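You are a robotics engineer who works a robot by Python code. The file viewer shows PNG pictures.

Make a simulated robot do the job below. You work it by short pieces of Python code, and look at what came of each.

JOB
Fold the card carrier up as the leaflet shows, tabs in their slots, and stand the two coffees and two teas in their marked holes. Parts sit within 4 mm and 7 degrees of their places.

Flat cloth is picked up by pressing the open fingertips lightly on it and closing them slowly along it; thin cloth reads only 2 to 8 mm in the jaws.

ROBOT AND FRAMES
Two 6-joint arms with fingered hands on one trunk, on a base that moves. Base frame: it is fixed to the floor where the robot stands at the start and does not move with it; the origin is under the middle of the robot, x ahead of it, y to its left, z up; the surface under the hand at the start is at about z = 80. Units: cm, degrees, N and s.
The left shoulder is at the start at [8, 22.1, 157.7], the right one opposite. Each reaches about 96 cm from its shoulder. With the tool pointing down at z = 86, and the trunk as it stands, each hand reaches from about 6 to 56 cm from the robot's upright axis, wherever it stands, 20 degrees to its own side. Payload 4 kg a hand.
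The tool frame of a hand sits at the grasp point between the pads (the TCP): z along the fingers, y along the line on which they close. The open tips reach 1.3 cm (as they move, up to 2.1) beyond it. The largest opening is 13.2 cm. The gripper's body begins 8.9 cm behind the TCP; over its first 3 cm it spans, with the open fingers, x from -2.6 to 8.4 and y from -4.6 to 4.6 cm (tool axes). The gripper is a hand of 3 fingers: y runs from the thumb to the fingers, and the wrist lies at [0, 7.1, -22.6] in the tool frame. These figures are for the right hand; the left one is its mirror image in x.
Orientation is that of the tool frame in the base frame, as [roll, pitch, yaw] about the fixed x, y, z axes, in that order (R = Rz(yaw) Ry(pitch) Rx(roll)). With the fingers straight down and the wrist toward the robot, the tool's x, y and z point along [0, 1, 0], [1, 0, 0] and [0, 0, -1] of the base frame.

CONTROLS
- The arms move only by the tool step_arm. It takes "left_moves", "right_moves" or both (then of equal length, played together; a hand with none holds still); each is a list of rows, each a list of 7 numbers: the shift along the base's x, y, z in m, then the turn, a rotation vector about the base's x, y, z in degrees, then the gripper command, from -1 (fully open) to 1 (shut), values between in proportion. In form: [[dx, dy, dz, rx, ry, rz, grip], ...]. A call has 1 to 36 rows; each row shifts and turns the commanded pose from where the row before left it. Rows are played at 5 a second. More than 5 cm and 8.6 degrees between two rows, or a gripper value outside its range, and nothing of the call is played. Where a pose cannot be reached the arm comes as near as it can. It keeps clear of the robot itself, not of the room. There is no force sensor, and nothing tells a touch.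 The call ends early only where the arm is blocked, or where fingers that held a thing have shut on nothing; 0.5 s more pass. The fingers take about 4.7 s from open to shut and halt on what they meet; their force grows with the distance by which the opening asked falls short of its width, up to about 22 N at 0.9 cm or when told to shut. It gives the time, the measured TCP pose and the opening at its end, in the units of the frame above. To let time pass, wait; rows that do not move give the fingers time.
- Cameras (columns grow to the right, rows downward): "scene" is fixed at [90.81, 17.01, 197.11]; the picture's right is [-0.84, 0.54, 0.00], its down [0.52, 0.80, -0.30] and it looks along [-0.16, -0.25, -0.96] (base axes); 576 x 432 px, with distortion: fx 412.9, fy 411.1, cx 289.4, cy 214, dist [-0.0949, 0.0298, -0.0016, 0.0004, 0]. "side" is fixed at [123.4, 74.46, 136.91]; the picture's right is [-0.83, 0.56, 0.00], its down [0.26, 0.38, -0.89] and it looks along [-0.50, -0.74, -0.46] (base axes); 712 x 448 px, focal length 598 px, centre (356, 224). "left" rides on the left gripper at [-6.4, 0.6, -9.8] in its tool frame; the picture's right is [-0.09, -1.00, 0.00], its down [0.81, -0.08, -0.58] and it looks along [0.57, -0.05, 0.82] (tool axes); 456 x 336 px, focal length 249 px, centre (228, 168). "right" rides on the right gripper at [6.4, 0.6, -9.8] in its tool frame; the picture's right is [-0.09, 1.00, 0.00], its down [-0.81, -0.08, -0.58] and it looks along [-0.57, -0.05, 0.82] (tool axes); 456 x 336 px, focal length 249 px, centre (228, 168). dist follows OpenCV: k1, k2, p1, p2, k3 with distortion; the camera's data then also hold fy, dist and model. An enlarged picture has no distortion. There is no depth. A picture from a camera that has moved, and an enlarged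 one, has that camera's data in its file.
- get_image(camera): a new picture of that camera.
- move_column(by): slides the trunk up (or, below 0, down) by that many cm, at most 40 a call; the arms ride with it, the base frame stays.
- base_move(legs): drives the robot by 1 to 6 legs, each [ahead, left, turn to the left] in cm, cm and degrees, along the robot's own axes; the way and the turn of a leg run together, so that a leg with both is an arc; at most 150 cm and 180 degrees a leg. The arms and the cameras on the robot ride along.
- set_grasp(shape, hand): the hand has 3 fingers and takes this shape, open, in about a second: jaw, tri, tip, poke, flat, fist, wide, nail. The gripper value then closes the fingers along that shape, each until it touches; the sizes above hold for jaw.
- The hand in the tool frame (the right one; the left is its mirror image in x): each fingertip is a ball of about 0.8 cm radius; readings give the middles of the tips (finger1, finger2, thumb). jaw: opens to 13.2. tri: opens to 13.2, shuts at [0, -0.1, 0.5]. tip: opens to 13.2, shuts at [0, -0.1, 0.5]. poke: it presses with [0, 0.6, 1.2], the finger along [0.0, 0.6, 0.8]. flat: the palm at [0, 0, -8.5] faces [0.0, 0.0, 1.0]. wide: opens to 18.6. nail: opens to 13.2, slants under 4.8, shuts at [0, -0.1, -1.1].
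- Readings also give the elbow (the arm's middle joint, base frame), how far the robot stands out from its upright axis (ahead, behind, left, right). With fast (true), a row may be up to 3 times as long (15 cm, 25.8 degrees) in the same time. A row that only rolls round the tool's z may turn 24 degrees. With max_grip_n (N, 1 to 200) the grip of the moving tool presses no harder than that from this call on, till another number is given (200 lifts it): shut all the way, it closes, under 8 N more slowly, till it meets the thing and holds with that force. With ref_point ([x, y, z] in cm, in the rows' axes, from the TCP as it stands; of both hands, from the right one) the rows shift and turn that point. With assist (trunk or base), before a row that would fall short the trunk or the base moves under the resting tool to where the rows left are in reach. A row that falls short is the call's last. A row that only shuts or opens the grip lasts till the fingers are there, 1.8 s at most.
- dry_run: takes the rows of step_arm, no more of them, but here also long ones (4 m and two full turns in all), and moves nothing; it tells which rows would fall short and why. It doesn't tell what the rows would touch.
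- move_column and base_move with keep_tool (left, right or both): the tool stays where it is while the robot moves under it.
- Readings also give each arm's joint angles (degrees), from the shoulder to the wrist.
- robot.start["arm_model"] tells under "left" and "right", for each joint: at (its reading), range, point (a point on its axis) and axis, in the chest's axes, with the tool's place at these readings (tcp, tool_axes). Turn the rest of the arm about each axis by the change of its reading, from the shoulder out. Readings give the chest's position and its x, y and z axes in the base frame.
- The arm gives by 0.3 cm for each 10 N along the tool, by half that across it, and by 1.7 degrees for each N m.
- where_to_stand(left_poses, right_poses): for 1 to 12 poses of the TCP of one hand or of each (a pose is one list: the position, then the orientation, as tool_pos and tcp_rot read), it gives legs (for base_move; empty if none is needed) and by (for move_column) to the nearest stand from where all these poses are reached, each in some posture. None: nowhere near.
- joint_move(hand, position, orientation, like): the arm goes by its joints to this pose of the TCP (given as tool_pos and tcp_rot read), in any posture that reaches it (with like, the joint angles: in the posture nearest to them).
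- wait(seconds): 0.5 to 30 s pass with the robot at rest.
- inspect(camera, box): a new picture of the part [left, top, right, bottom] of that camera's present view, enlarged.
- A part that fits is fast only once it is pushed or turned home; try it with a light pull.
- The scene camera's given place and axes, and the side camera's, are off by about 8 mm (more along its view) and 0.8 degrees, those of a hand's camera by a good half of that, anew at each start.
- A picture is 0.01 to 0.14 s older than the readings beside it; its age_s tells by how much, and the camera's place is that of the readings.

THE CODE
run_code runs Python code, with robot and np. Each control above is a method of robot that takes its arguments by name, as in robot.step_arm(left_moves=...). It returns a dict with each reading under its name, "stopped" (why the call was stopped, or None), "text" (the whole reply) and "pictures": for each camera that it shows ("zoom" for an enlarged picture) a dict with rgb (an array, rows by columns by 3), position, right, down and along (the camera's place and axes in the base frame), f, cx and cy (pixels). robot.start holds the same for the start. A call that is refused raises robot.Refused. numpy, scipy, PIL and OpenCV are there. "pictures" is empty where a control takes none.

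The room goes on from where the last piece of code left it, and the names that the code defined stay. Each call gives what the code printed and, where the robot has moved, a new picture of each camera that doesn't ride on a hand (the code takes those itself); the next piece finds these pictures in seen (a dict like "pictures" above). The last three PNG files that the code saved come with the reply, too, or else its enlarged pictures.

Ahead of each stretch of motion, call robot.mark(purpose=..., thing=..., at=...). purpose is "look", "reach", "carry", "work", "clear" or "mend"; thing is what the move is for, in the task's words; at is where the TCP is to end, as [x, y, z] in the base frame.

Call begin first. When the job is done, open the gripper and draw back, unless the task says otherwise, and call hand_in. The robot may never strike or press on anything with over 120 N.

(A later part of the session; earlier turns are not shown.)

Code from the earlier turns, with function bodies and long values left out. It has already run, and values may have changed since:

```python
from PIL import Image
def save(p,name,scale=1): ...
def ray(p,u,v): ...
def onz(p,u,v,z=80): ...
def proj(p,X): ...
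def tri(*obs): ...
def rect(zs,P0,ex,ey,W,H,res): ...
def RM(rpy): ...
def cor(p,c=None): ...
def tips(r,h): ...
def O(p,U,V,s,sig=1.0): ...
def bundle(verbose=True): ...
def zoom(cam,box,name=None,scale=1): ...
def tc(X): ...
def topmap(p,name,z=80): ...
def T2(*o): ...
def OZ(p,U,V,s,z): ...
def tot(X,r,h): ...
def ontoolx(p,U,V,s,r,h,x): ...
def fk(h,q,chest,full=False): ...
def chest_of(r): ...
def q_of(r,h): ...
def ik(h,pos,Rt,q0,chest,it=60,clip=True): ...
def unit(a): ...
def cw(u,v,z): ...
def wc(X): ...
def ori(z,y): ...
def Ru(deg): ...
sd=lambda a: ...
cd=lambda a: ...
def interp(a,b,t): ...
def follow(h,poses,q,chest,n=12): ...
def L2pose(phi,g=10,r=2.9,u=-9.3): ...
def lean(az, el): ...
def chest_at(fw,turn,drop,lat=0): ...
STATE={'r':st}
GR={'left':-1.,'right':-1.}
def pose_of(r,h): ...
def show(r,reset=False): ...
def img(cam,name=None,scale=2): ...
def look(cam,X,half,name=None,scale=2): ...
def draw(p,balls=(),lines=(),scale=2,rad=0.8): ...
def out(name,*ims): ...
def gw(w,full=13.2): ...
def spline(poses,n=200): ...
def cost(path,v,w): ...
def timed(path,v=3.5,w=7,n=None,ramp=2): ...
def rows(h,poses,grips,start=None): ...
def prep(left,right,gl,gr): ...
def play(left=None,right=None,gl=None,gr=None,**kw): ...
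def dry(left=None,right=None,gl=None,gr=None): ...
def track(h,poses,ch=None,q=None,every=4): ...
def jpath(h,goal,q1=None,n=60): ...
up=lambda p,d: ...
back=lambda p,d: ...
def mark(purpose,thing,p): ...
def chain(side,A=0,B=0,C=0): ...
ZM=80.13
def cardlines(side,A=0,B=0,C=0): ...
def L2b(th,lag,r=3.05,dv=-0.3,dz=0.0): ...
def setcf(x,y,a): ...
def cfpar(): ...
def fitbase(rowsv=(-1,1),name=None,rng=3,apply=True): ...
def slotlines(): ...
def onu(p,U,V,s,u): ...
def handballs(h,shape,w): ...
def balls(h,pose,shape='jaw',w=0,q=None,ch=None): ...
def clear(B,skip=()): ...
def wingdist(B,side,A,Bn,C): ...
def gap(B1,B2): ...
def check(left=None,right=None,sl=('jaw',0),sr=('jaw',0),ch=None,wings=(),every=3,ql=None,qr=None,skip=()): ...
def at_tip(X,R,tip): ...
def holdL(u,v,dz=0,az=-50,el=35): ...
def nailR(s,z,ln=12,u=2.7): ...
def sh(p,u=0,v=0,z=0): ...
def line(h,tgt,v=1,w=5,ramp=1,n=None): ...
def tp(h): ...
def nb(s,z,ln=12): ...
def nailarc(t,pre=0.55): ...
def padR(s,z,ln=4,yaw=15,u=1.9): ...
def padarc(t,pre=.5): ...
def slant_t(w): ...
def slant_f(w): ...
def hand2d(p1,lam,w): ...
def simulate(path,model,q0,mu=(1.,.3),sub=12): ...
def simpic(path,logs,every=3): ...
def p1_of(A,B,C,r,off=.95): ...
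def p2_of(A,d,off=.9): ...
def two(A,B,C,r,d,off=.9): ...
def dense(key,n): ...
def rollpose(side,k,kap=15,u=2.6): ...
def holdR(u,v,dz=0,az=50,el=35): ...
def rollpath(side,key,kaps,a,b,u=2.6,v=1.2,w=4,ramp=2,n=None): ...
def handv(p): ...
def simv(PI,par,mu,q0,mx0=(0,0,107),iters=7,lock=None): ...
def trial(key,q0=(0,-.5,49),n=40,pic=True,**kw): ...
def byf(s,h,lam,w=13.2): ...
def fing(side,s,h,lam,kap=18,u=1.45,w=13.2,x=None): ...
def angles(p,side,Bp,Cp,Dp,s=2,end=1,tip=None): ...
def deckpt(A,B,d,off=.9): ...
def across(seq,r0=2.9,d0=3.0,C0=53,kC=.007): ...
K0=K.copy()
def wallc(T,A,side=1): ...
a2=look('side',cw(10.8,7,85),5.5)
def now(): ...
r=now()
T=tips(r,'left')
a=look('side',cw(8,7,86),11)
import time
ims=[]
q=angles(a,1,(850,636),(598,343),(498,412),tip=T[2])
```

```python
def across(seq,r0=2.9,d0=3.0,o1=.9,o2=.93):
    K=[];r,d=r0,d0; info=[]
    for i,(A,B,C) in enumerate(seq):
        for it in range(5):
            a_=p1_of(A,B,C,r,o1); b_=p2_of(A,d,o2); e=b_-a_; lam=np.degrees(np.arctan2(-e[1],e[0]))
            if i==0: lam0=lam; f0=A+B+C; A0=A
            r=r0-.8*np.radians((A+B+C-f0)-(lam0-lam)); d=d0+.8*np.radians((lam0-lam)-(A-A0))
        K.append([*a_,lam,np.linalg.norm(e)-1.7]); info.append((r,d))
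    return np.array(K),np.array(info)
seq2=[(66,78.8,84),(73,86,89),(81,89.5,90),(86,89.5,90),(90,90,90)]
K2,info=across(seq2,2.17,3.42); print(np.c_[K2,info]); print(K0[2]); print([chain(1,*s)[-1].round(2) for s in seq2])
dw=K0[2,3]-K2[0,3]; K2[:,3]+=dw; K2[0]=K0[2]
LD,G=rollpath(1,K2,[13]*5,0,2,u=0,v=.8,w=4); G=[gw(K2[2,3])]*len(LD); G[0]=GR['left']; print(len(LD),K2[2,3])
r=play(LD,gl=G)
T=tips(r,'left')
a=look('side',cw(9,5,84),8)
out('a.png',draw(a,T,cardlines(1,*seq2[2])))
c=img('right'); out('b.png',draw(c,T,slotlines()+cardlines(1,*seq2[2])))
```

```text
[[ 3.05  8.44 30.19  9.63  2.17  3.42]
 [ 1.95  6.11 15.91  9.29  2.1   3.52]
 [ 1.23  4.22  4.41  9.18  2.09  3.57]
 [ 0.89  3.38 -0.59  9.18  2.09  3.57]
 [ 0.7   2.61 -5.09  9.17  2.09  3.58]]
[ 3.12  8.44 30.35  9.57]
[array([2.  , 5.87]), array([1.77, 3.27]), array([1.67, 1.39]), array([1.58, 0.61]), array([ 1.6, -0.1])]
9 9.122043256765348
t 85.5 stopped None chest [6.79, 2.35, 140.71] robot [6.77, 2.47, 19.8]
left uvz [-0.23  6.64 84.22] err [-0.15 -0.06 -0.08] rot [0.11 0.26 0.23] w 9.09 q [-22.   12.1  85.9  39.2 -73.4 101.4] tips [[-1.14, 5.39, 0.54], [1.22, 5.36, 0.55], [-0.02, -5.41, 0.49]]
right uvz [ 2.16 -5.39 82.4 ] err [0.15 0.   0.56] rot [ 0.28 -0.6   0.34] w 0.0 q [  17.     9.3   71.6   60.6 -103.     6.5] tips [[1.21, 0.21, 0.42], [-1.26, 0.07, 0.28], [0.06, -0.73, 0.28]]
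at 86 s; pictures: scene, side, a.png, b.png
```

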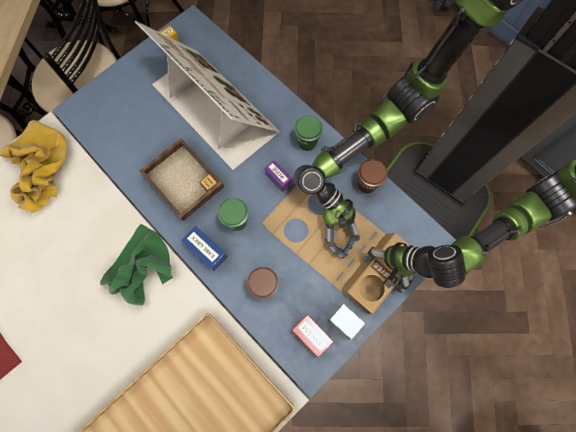

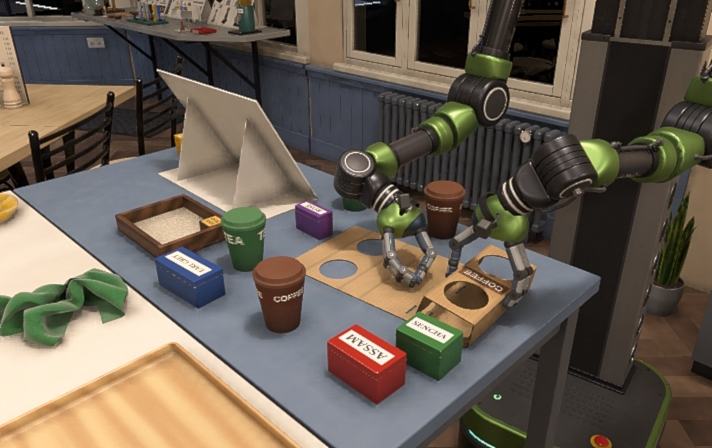

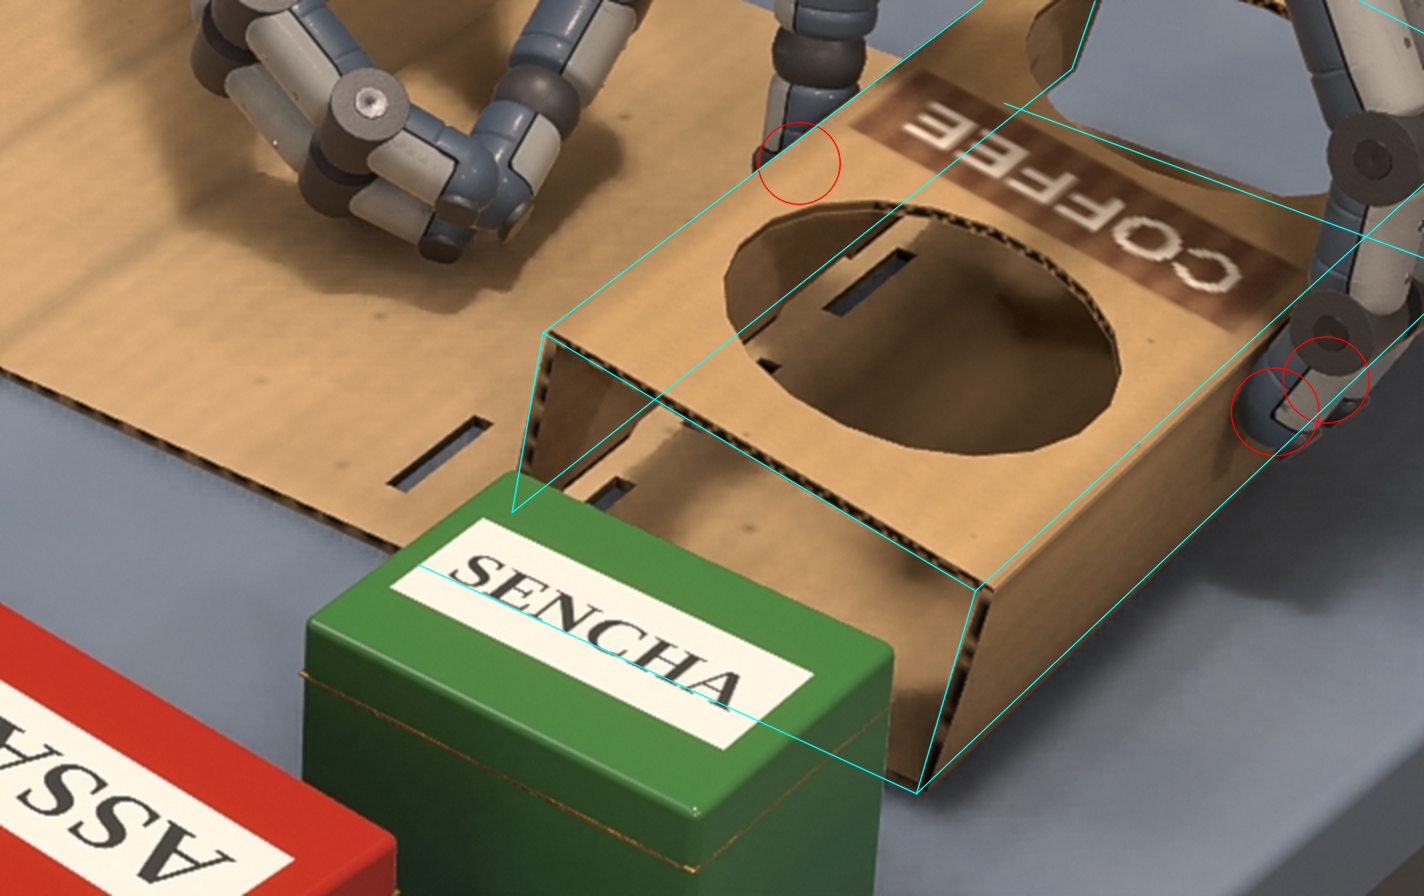

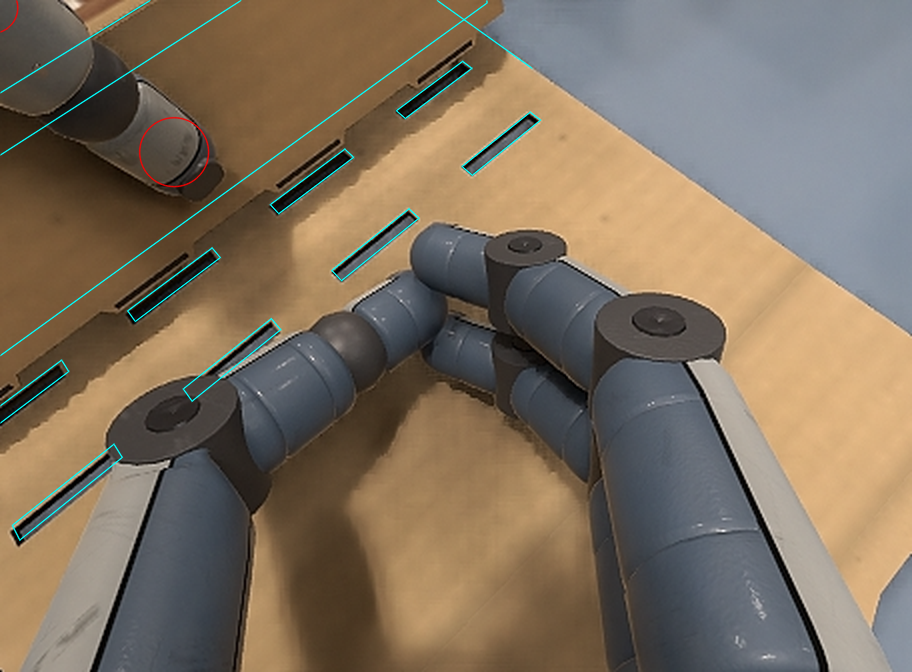

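```python
def tablines(side,s,h,f=270):
    o=[]; e=np.array([cd(f),sd(f)])
    for c0 in (-7.8,-2.6,2.6,7.8):
        o.append([cw(c0+du,side*(s-k*e[0]),ZM+h-k*e[1]) for du,k in ((-2.5,.3),(-1.35,.3),(-1.35,0),(1.35,0),(1.35,.3),(2.5,.3))])
    return o
a=look('side',cw(5,2,82),4.5)
out('a.png',draw(a,(),tablines(1,1.67,1.39,260)+slotlines()))
c=look('right',cw(4,1.6,81),4); out('b.png',draw(c,(),slotlines()+tablines(1,1.67,1.39,260),3))
b=look('scene',cw(4,1.6,83),9); out('c.png',draw(b,(),slotlines()+tablines(1,1.67,1.39,260)[2:3]))
```

```text
at 86 s; pictures: a.png, b.png, c.png
```

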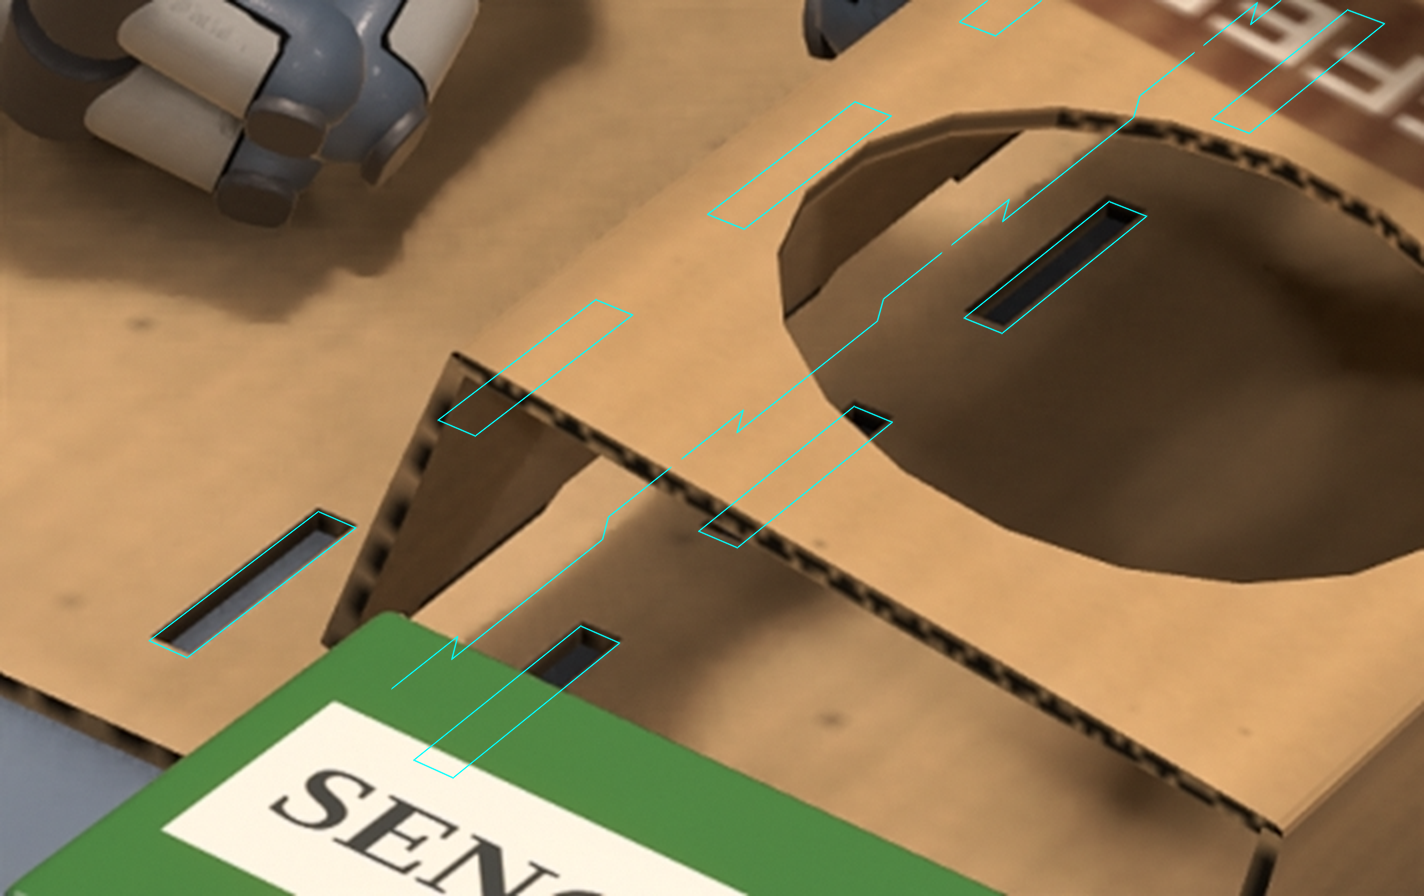

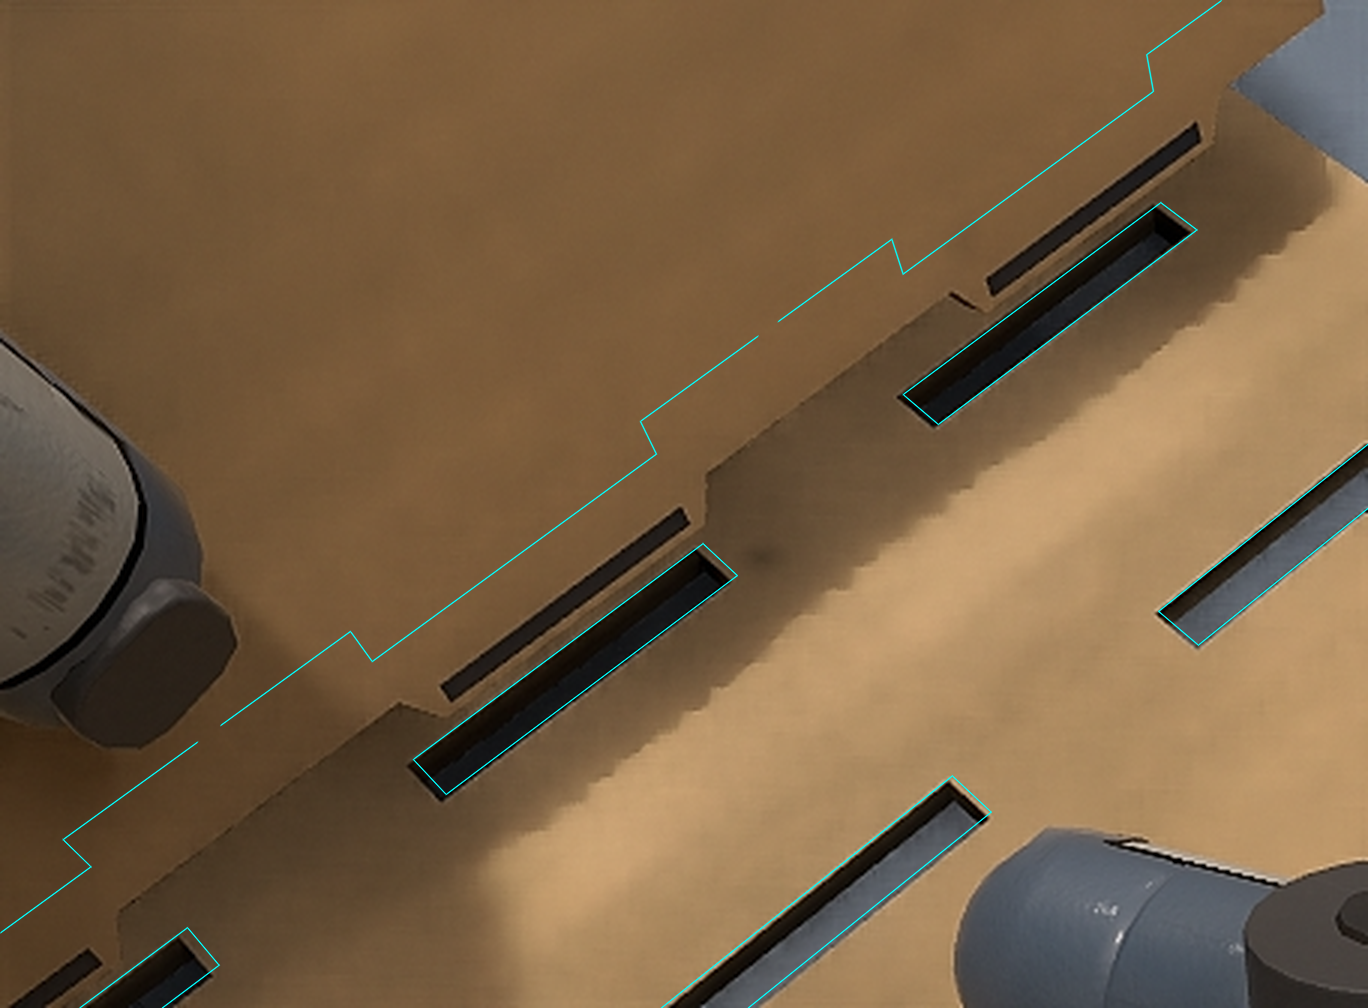

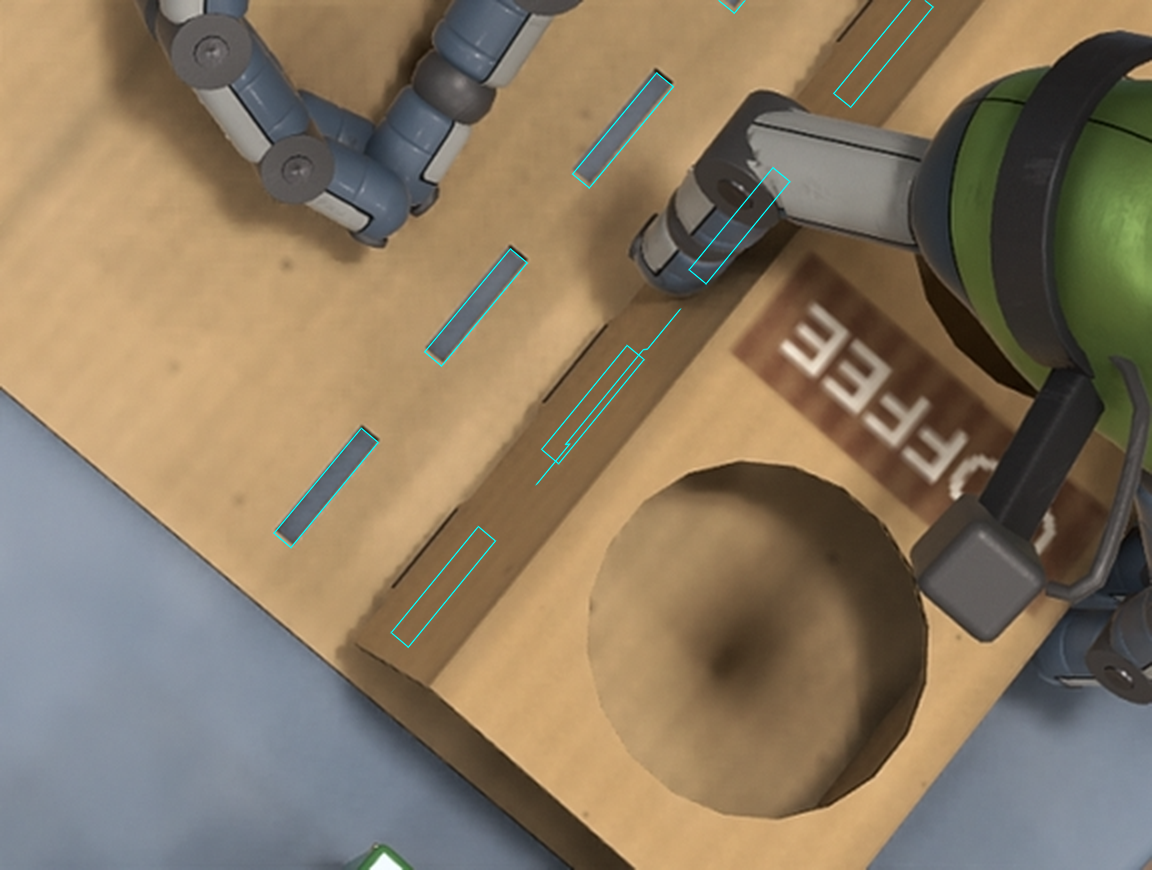

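```python
ims=[]
for i in range(4):
    r=robot.wait(seconds=.5); print(r['clock'],r['left_gripper_width'],r['left_fingertips'])
    p=look('side',cw(8,2,83),4.5); ims.append(p['rgb'])
STATE['r']=r
Image.fromarray(np.vstack([np.hstack(ims[:2]),np.hstack(ims[2:])])).save('a.png')
```

```text
86.9 9.21 [[-1.18, 5.39, 0.62], [1.27, 5.35, 0.56], [-0.01, -5.48, 0.41]]
87.4 9.36 [[-1.17, 5.42, 0.47], [1.21, 5.39, 0.52], [0.06, -5.65, 0.41]]
88.0 8.96 [[-1.17, 5.42, 0.47], [1.21, 5.39, 0.52], [-0.02, -5.55, 0.4]]
88.8 9.3 [[-1.21, 5.5, 0.54], [1.21, 5.39, 0.52], [0.02, -5.61, 0.37]]
at 89 s; pictures: scene, side, a.png
```

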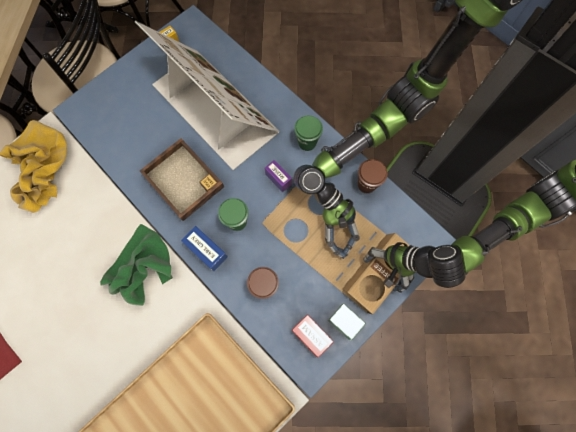

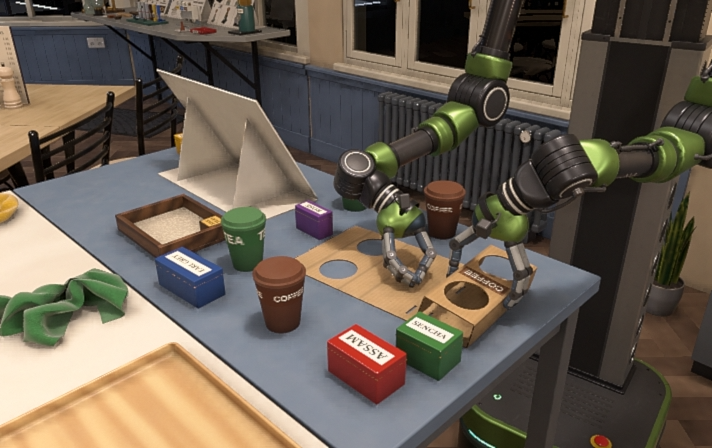

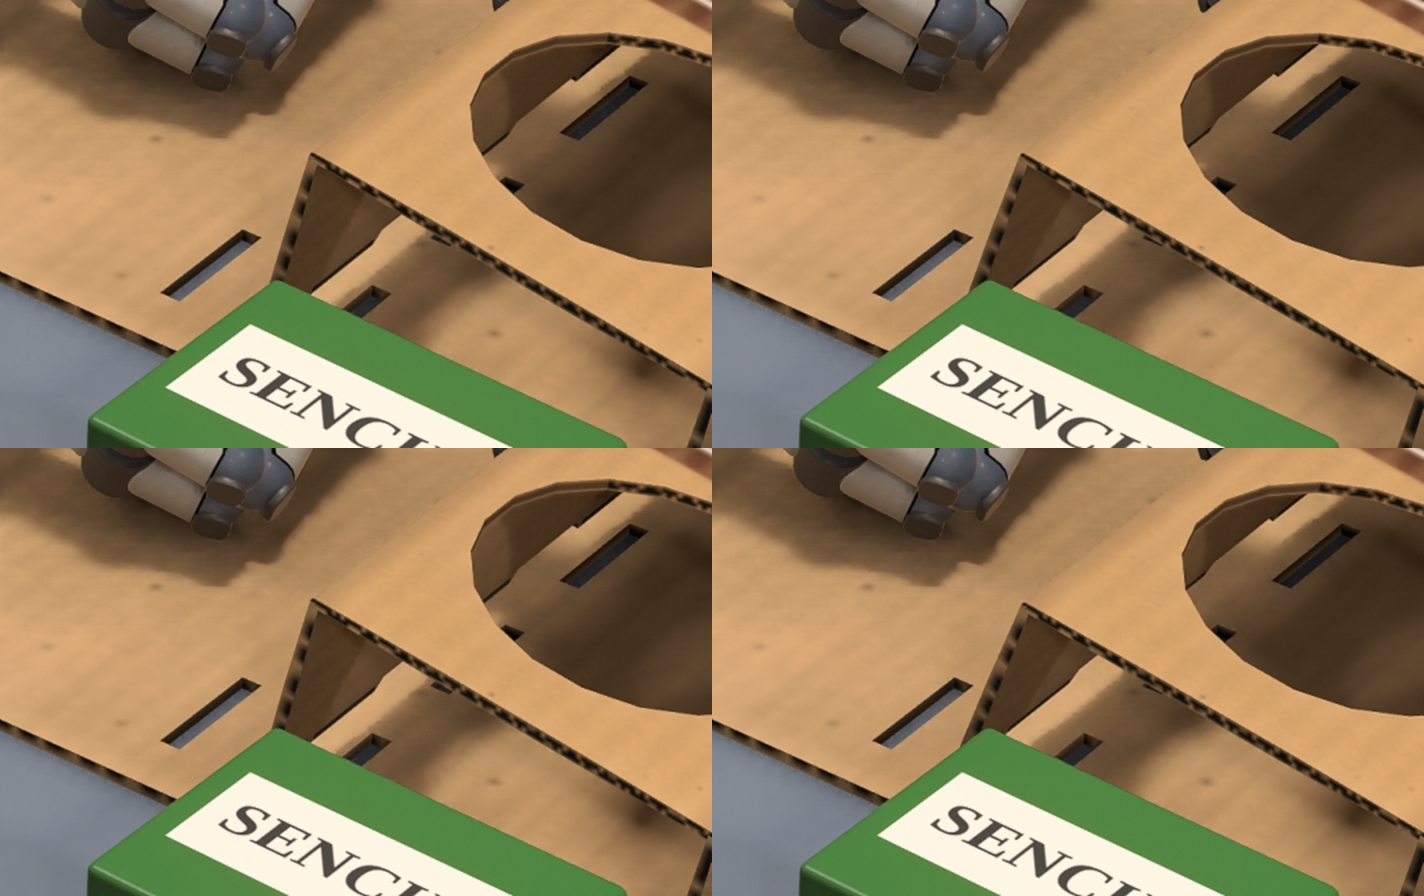

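```python
q=angles(a,1,(1270,840),(458,366),(332,644),tip=T[2]); print(chain(1,*q))
hT=chain(1,*q)[-1,1]
k=np.array([0.8,K2[2,1]-(hT-0.0),-4.5,K2[2,3]]); print(k)
tg=rollpose(1,k,13,0)
r=play(line('left',tg,v=.5,w=3))
c=look('right',cw(4,1.6,81),4); out('b.png',draw(c,(),[],2))
a=look('side',cw(9,5,84),8); out('a.png',draw(a,(),cardlines(1,90,90,90)))
```

```text
[array([11.52, 84.81]), array([ 2.61, 86.19]), array([ 1.04, 82.05])] len [4.77 9.02 4.42] abs [ 78.86 171.19 249.24] rel [78.86 92.33 78.05]
r 2.4 off 0.59
  mu 0 B/C 1.78 A/C -0.15;  mu 0.1 B/C 2.14 A/C 0.25;  mu 0.2 B/C 2.51 A/C 0.64;  mu 0.3 B/C 2.88 A/C 1.04;  mu 0.4 B/C 3.24 A/C 1.44;  mu 0.5 B/C 3.61 A/C 1.84;[[10.6   0.  ]
 [11.51  4.61]
 [ 2.61  5.99]
 [ 1.02  1.78]
 [ 0.91  1.5 ]]
[ 0.8   2.72 -4.5   9.12]
t 90.4 stopped None chest [6.75, 2.32, 140.72] robot [6.77, 2.47, 19.8]
left uvz [-0.23  6.2  83.62] err [-0.14 -0.02 -0.02] rot [-0.01  0.36  0.36] w 9.25 q [-26.4  14.4  83.4  29.1 -74.2 106.1] tips [[-1.21, 5.5, 0.54], [1.19, 5.53, 0.51], [0.02, -5.61, 0.37]]
right uvz [ 2.14 -5.38 82.4 ] err [0.13 0.01 0.56] rot [ 0.28 -0.6   0.34] w 0.0 q [  17.     9.4   71.5   60.7 -103.     6.5] tips [[1.21, 0.21, 0.42], [-1.11, 0.25, 0.19], [-0.02, -0.63, 0.34]]
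at 90 s; pictures: scene, side, b.png, a.png
```

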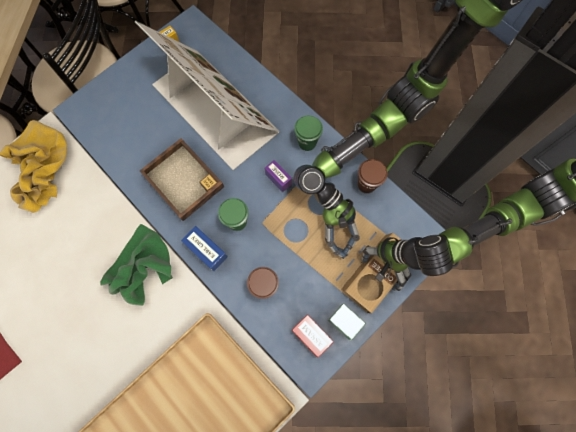

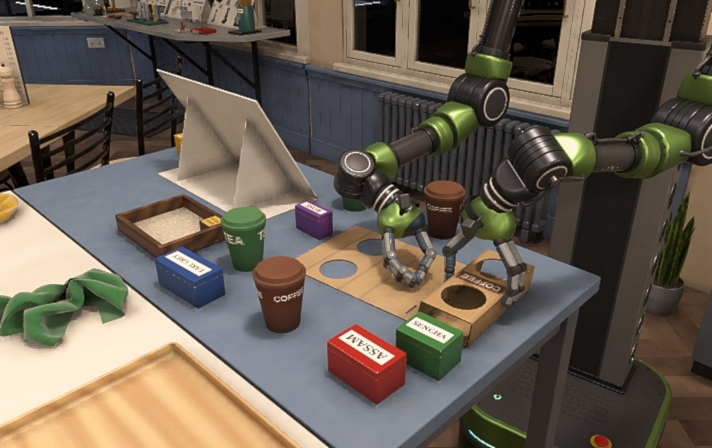

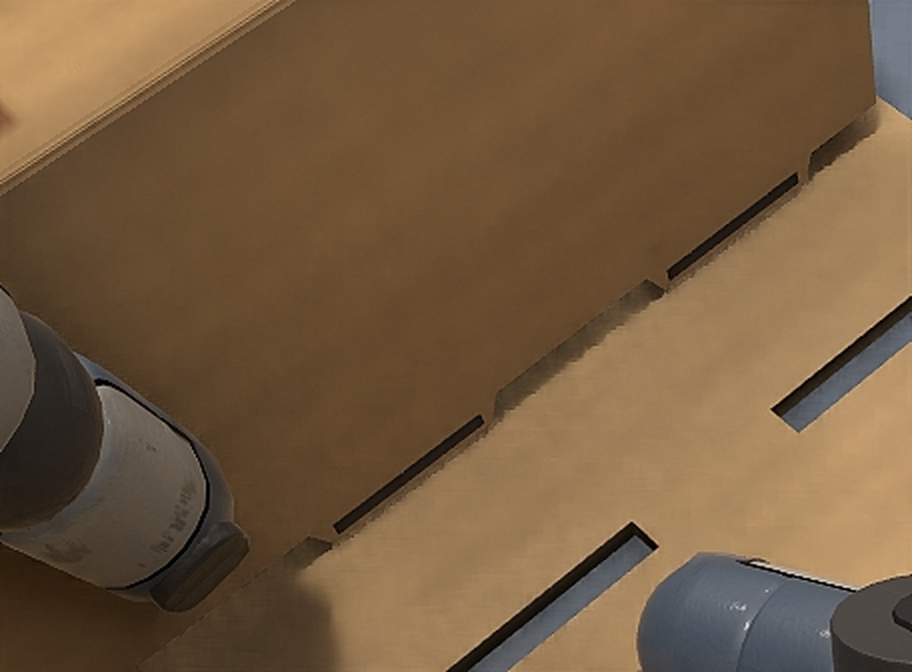

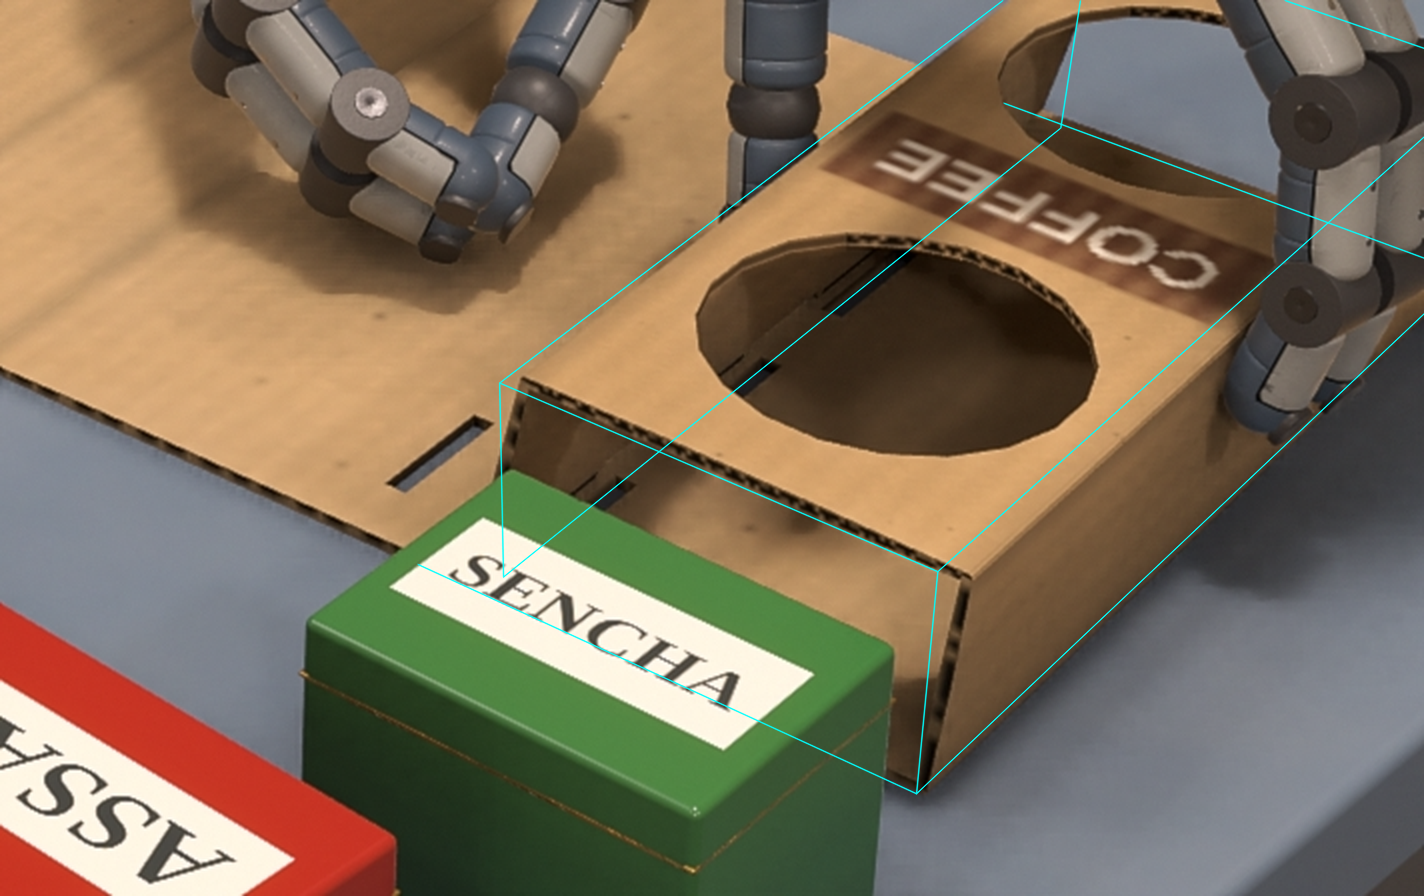

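```python
print(wc(OZ(c,488,430,2,80.26)) if True else 0)
k=np.array([1.0,2.58,-5.3,8.75])
tg=rollpose(1,k,13,0)
r=play(line('left',tg,n=3)+[tg]*2,gl=gw(k[3]))
c=look('right',cw(4,1.6,81),4); out('b.png',draw(c,(),[],2))
a=look('side',cw(9,5,84),8); out('a.png',draw(a,(),cardlines(1,90,90,90)))
```

```text
[ 3.65  0.85 80.26]
t 92.1 stopped None chest [6.76, 2.33, 140.72] robot [6.77, 2.47, 19.8]
left uvz [-0.17  6.13 83.63] err [-0.09 -0.09  0.06] rot [-0.13  0.35  0.51] w 9.15 q [-26.8  14.6  83.2  28.3 -74.3 106.5] tips [[-1.27, 5.34, 0.5], [1.21, 5.35, 0.44], [-0.01, -5.52, 0.41]]
right uvz [ 2.14 -5.38 82.4 ] err [0.13 0.01 0.56] rot [ 0.28 -0.6   0.34] w 0.0 q [  17.     9.3   71.5   60.7 -103.     6.5] tips [[1.21, 0.21, 0.42], [-1.11, 0.25, 0.19], [-0.02, -0.63, 0.34]]
at 92 s; pictures: scene, side, b.png, a.png
```

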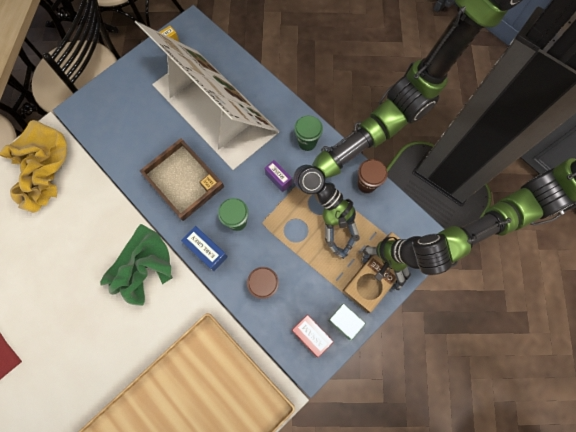

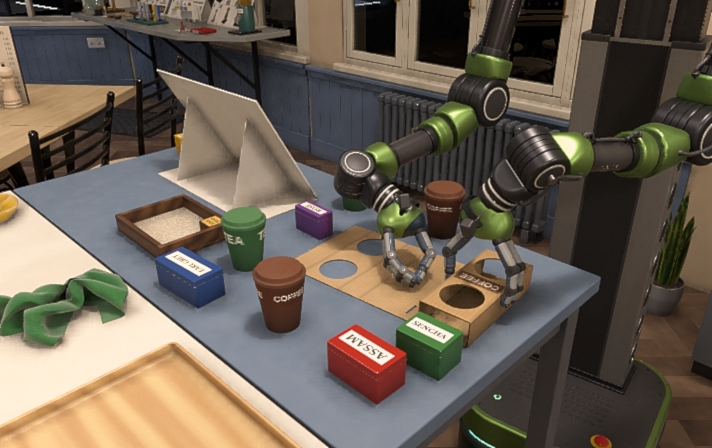

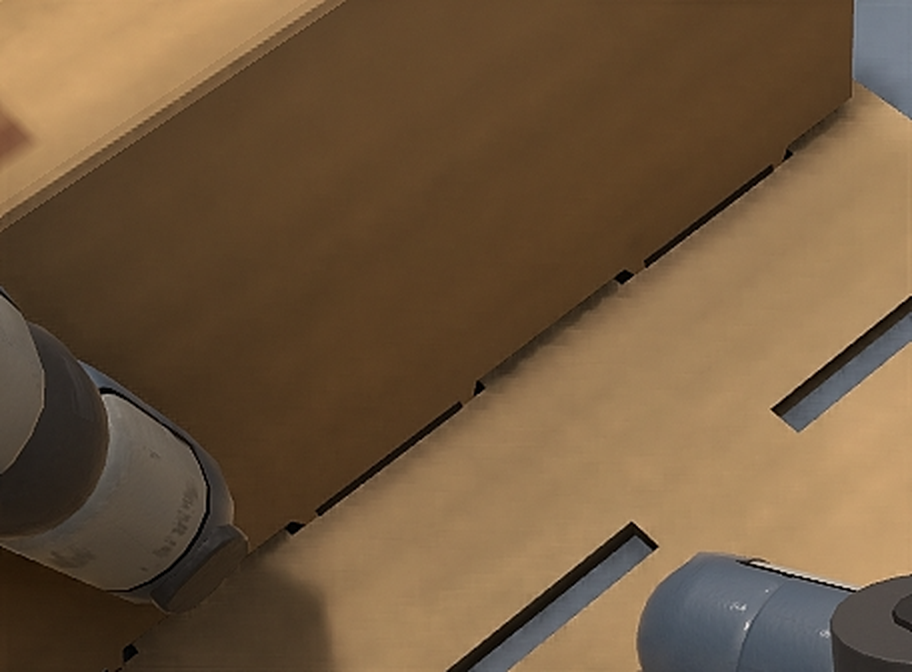

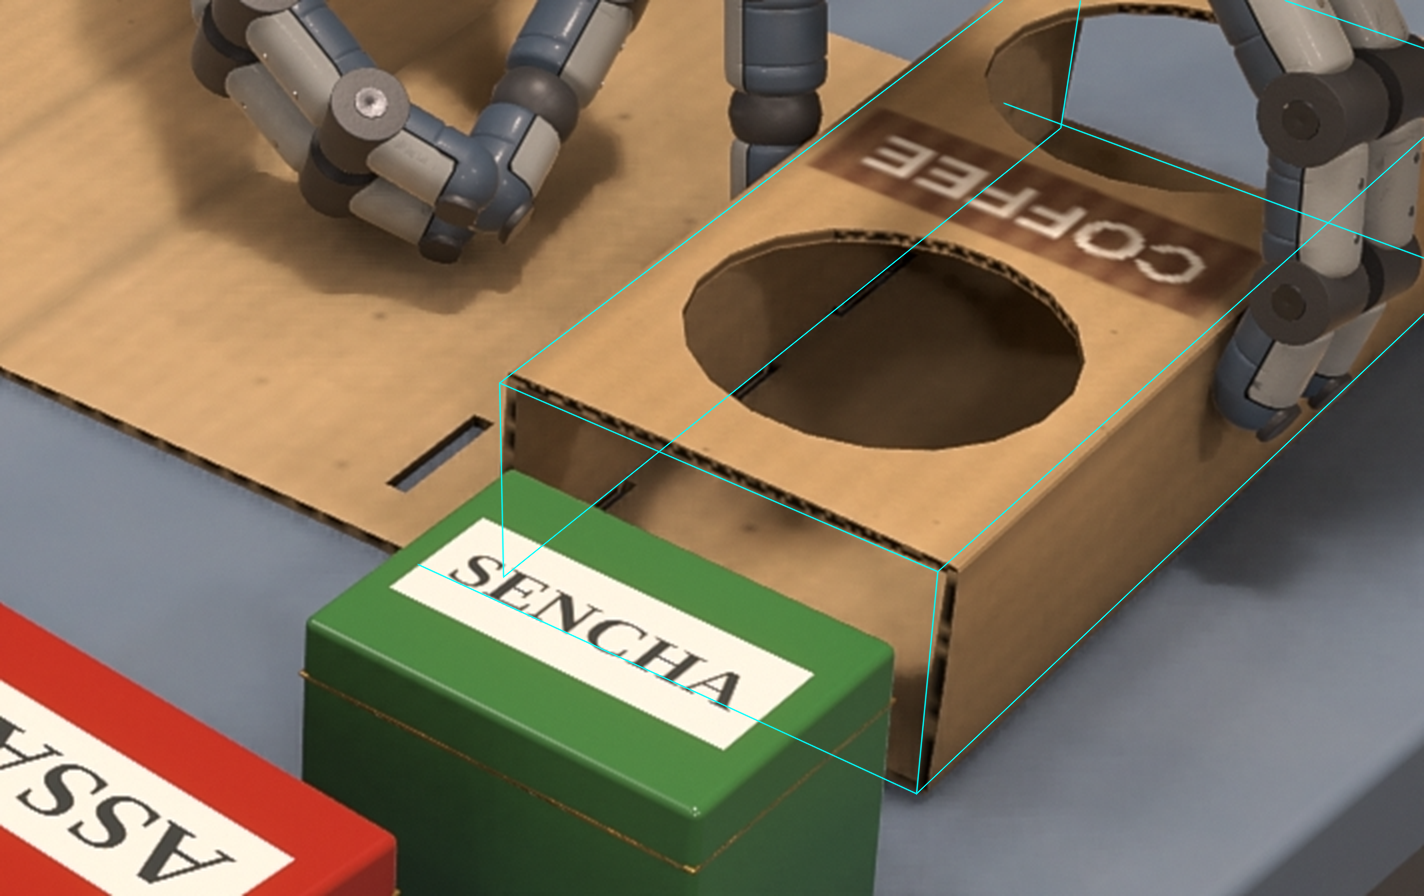

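```python
k=np.array([1.0,1.95,-8.3,8.75])
tg=rollpose(1,k,13,0)
mark('work','card carrier, left tabs',tg)
r=play(line('left',tg,n=4)+[tg])
c=look('right',cw(4,1.6,81),4); out('b.png',draw(c,(),[],2))
a=look('side',cw(9,5,84),8); out('a.png',draw(a,(),cardlines(1,90,90,90)))
```

```text
t 93.7 stopped None chest [6.71, 2.32, 140.72] robot [6.77, 2.47, 19.8]
left uvz [-0.23  6.08 83.3 ] err [-0.14 -0.08  0.09] rot [-0.21  0.07  0.28] w 8.79 q [-28.2  15.4  82.   25.1 -74.2 107.7] tips [[-1.2, 5.27, 0.53], [1.21, 5.35, 0.44], [-0.06, -5.42, 0.37]]
right uvz [ 2.13 -5.38 82.4 ] err [0.12 0.01 0.56] rot [ 0.28 -0.6   0.34] w 0.0 q [  17.     9.4   71.4   60.7 -103.     6.5] tips [[1.21, 0.21, 0.42], [-1.11, 0.25, 0.19], [-0.02, -0.63, 0.34]]
at 94 s; pictures: scene, side, b.png, a.png
```

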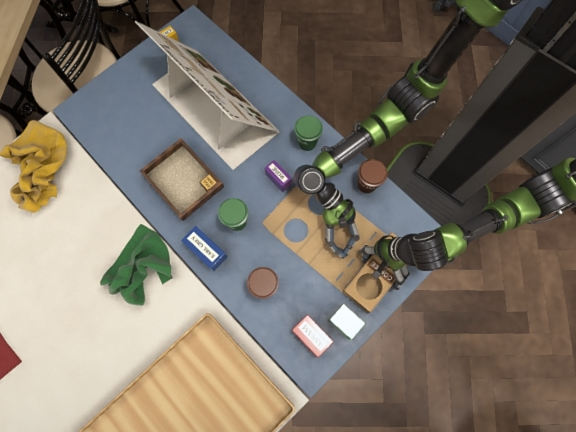

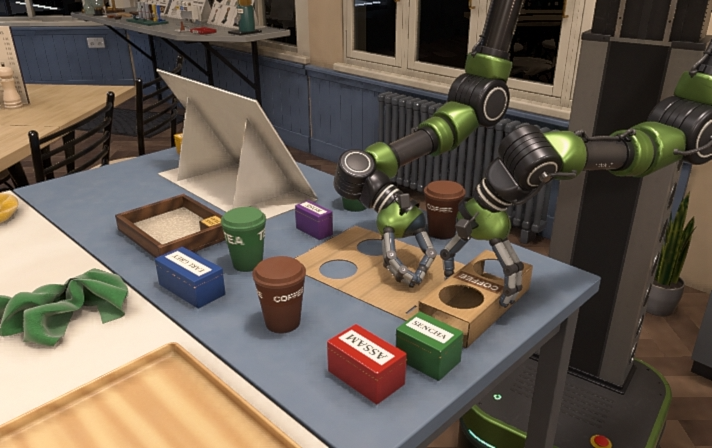

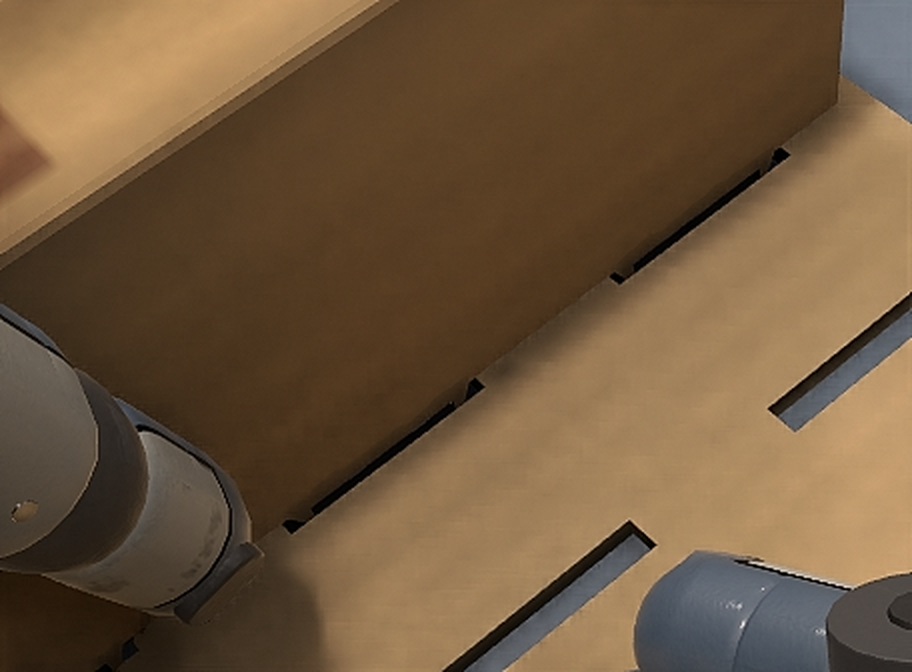

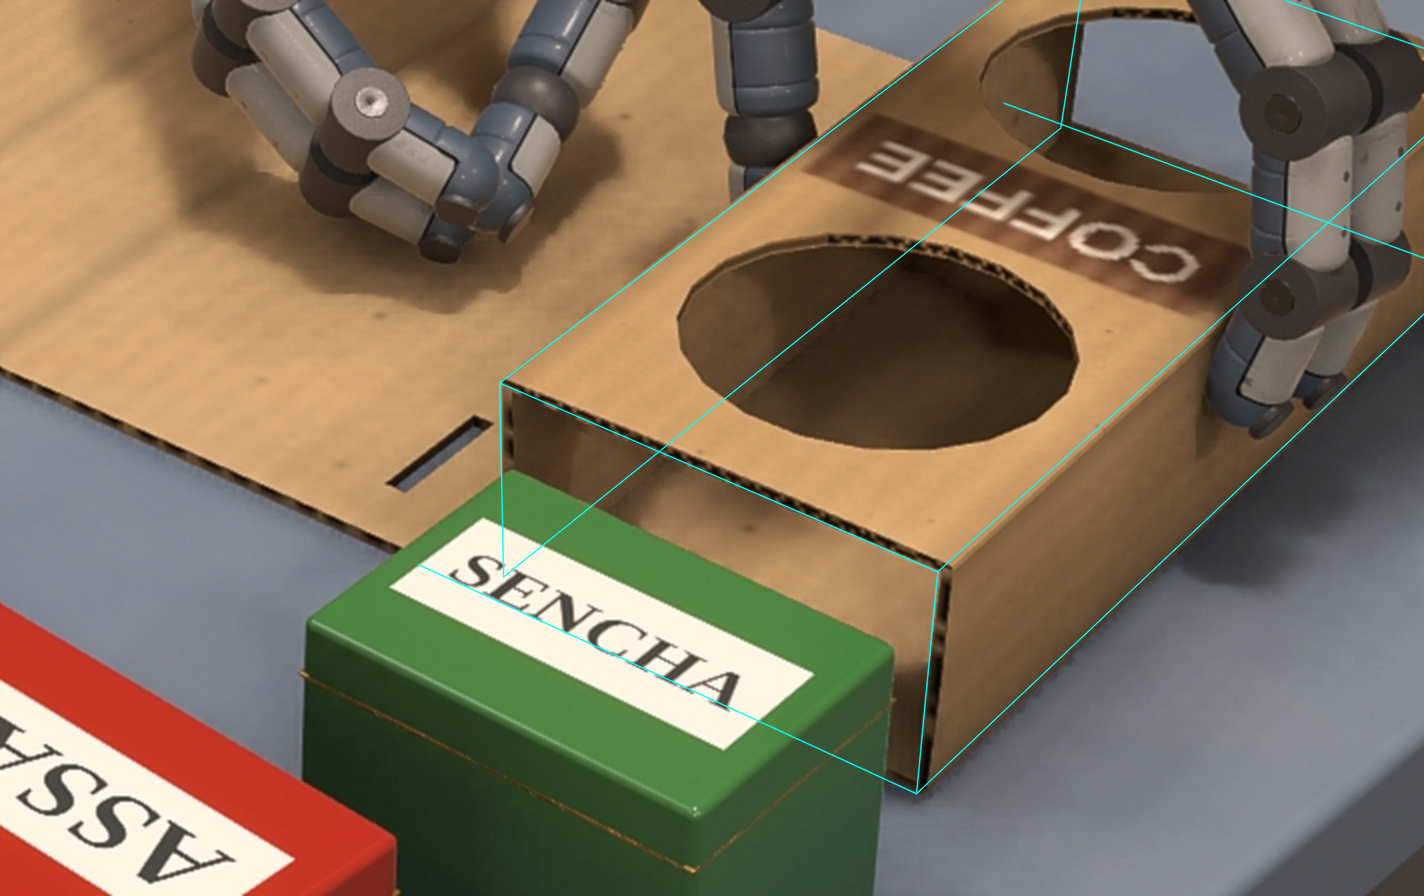

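```python
c0=c
k=np.array([0.95,2.9,-5.0,8.75])
tg=rollpose(1,k,13,0)
mark('work','card carrier, left tabs (light pull)',tg)
r=play(line('left',tg,n=4))
c=look('right',cw(4,1.6,81),4); out('b.png',draw(c,(),[],2))
a=look('side',cw(9,5,84),8); out('a.png',draw(a,(),cardlines(1,90,90,90)))
```

```text
t 95.2 stopped None chest [6.76, 2.35, 140.72] robot [6.77, 2.47, 19.8]
left uvz [-0.23  6.24 83.8 ] err [-0.14  0.06 -0.06] rot [-0.12  0.15  0.15] w 8.64 q [-26.7  14.5  83.7  28.6 -74.4 106.3] tips [[-1.2, 5.27, 0.53], [1.18, 5.19, 0.56], [-0.01, -5.17, 0.36]]
right uvz [ 2.15 -5.39 82.43] err [ 0.13 -0.01  0.59] rot [ 0.28 -0.6   0.24] w 0.0 q [  17.     9.3   71.6   60.6 -103.     6.5] tips [[1.21, 0.21, 0.42], [-1.11, 0.25, 0.19], [-0.02, -0.63, 0.34]]
at 96 s; pictures: scene, side, b.png, a.png
```

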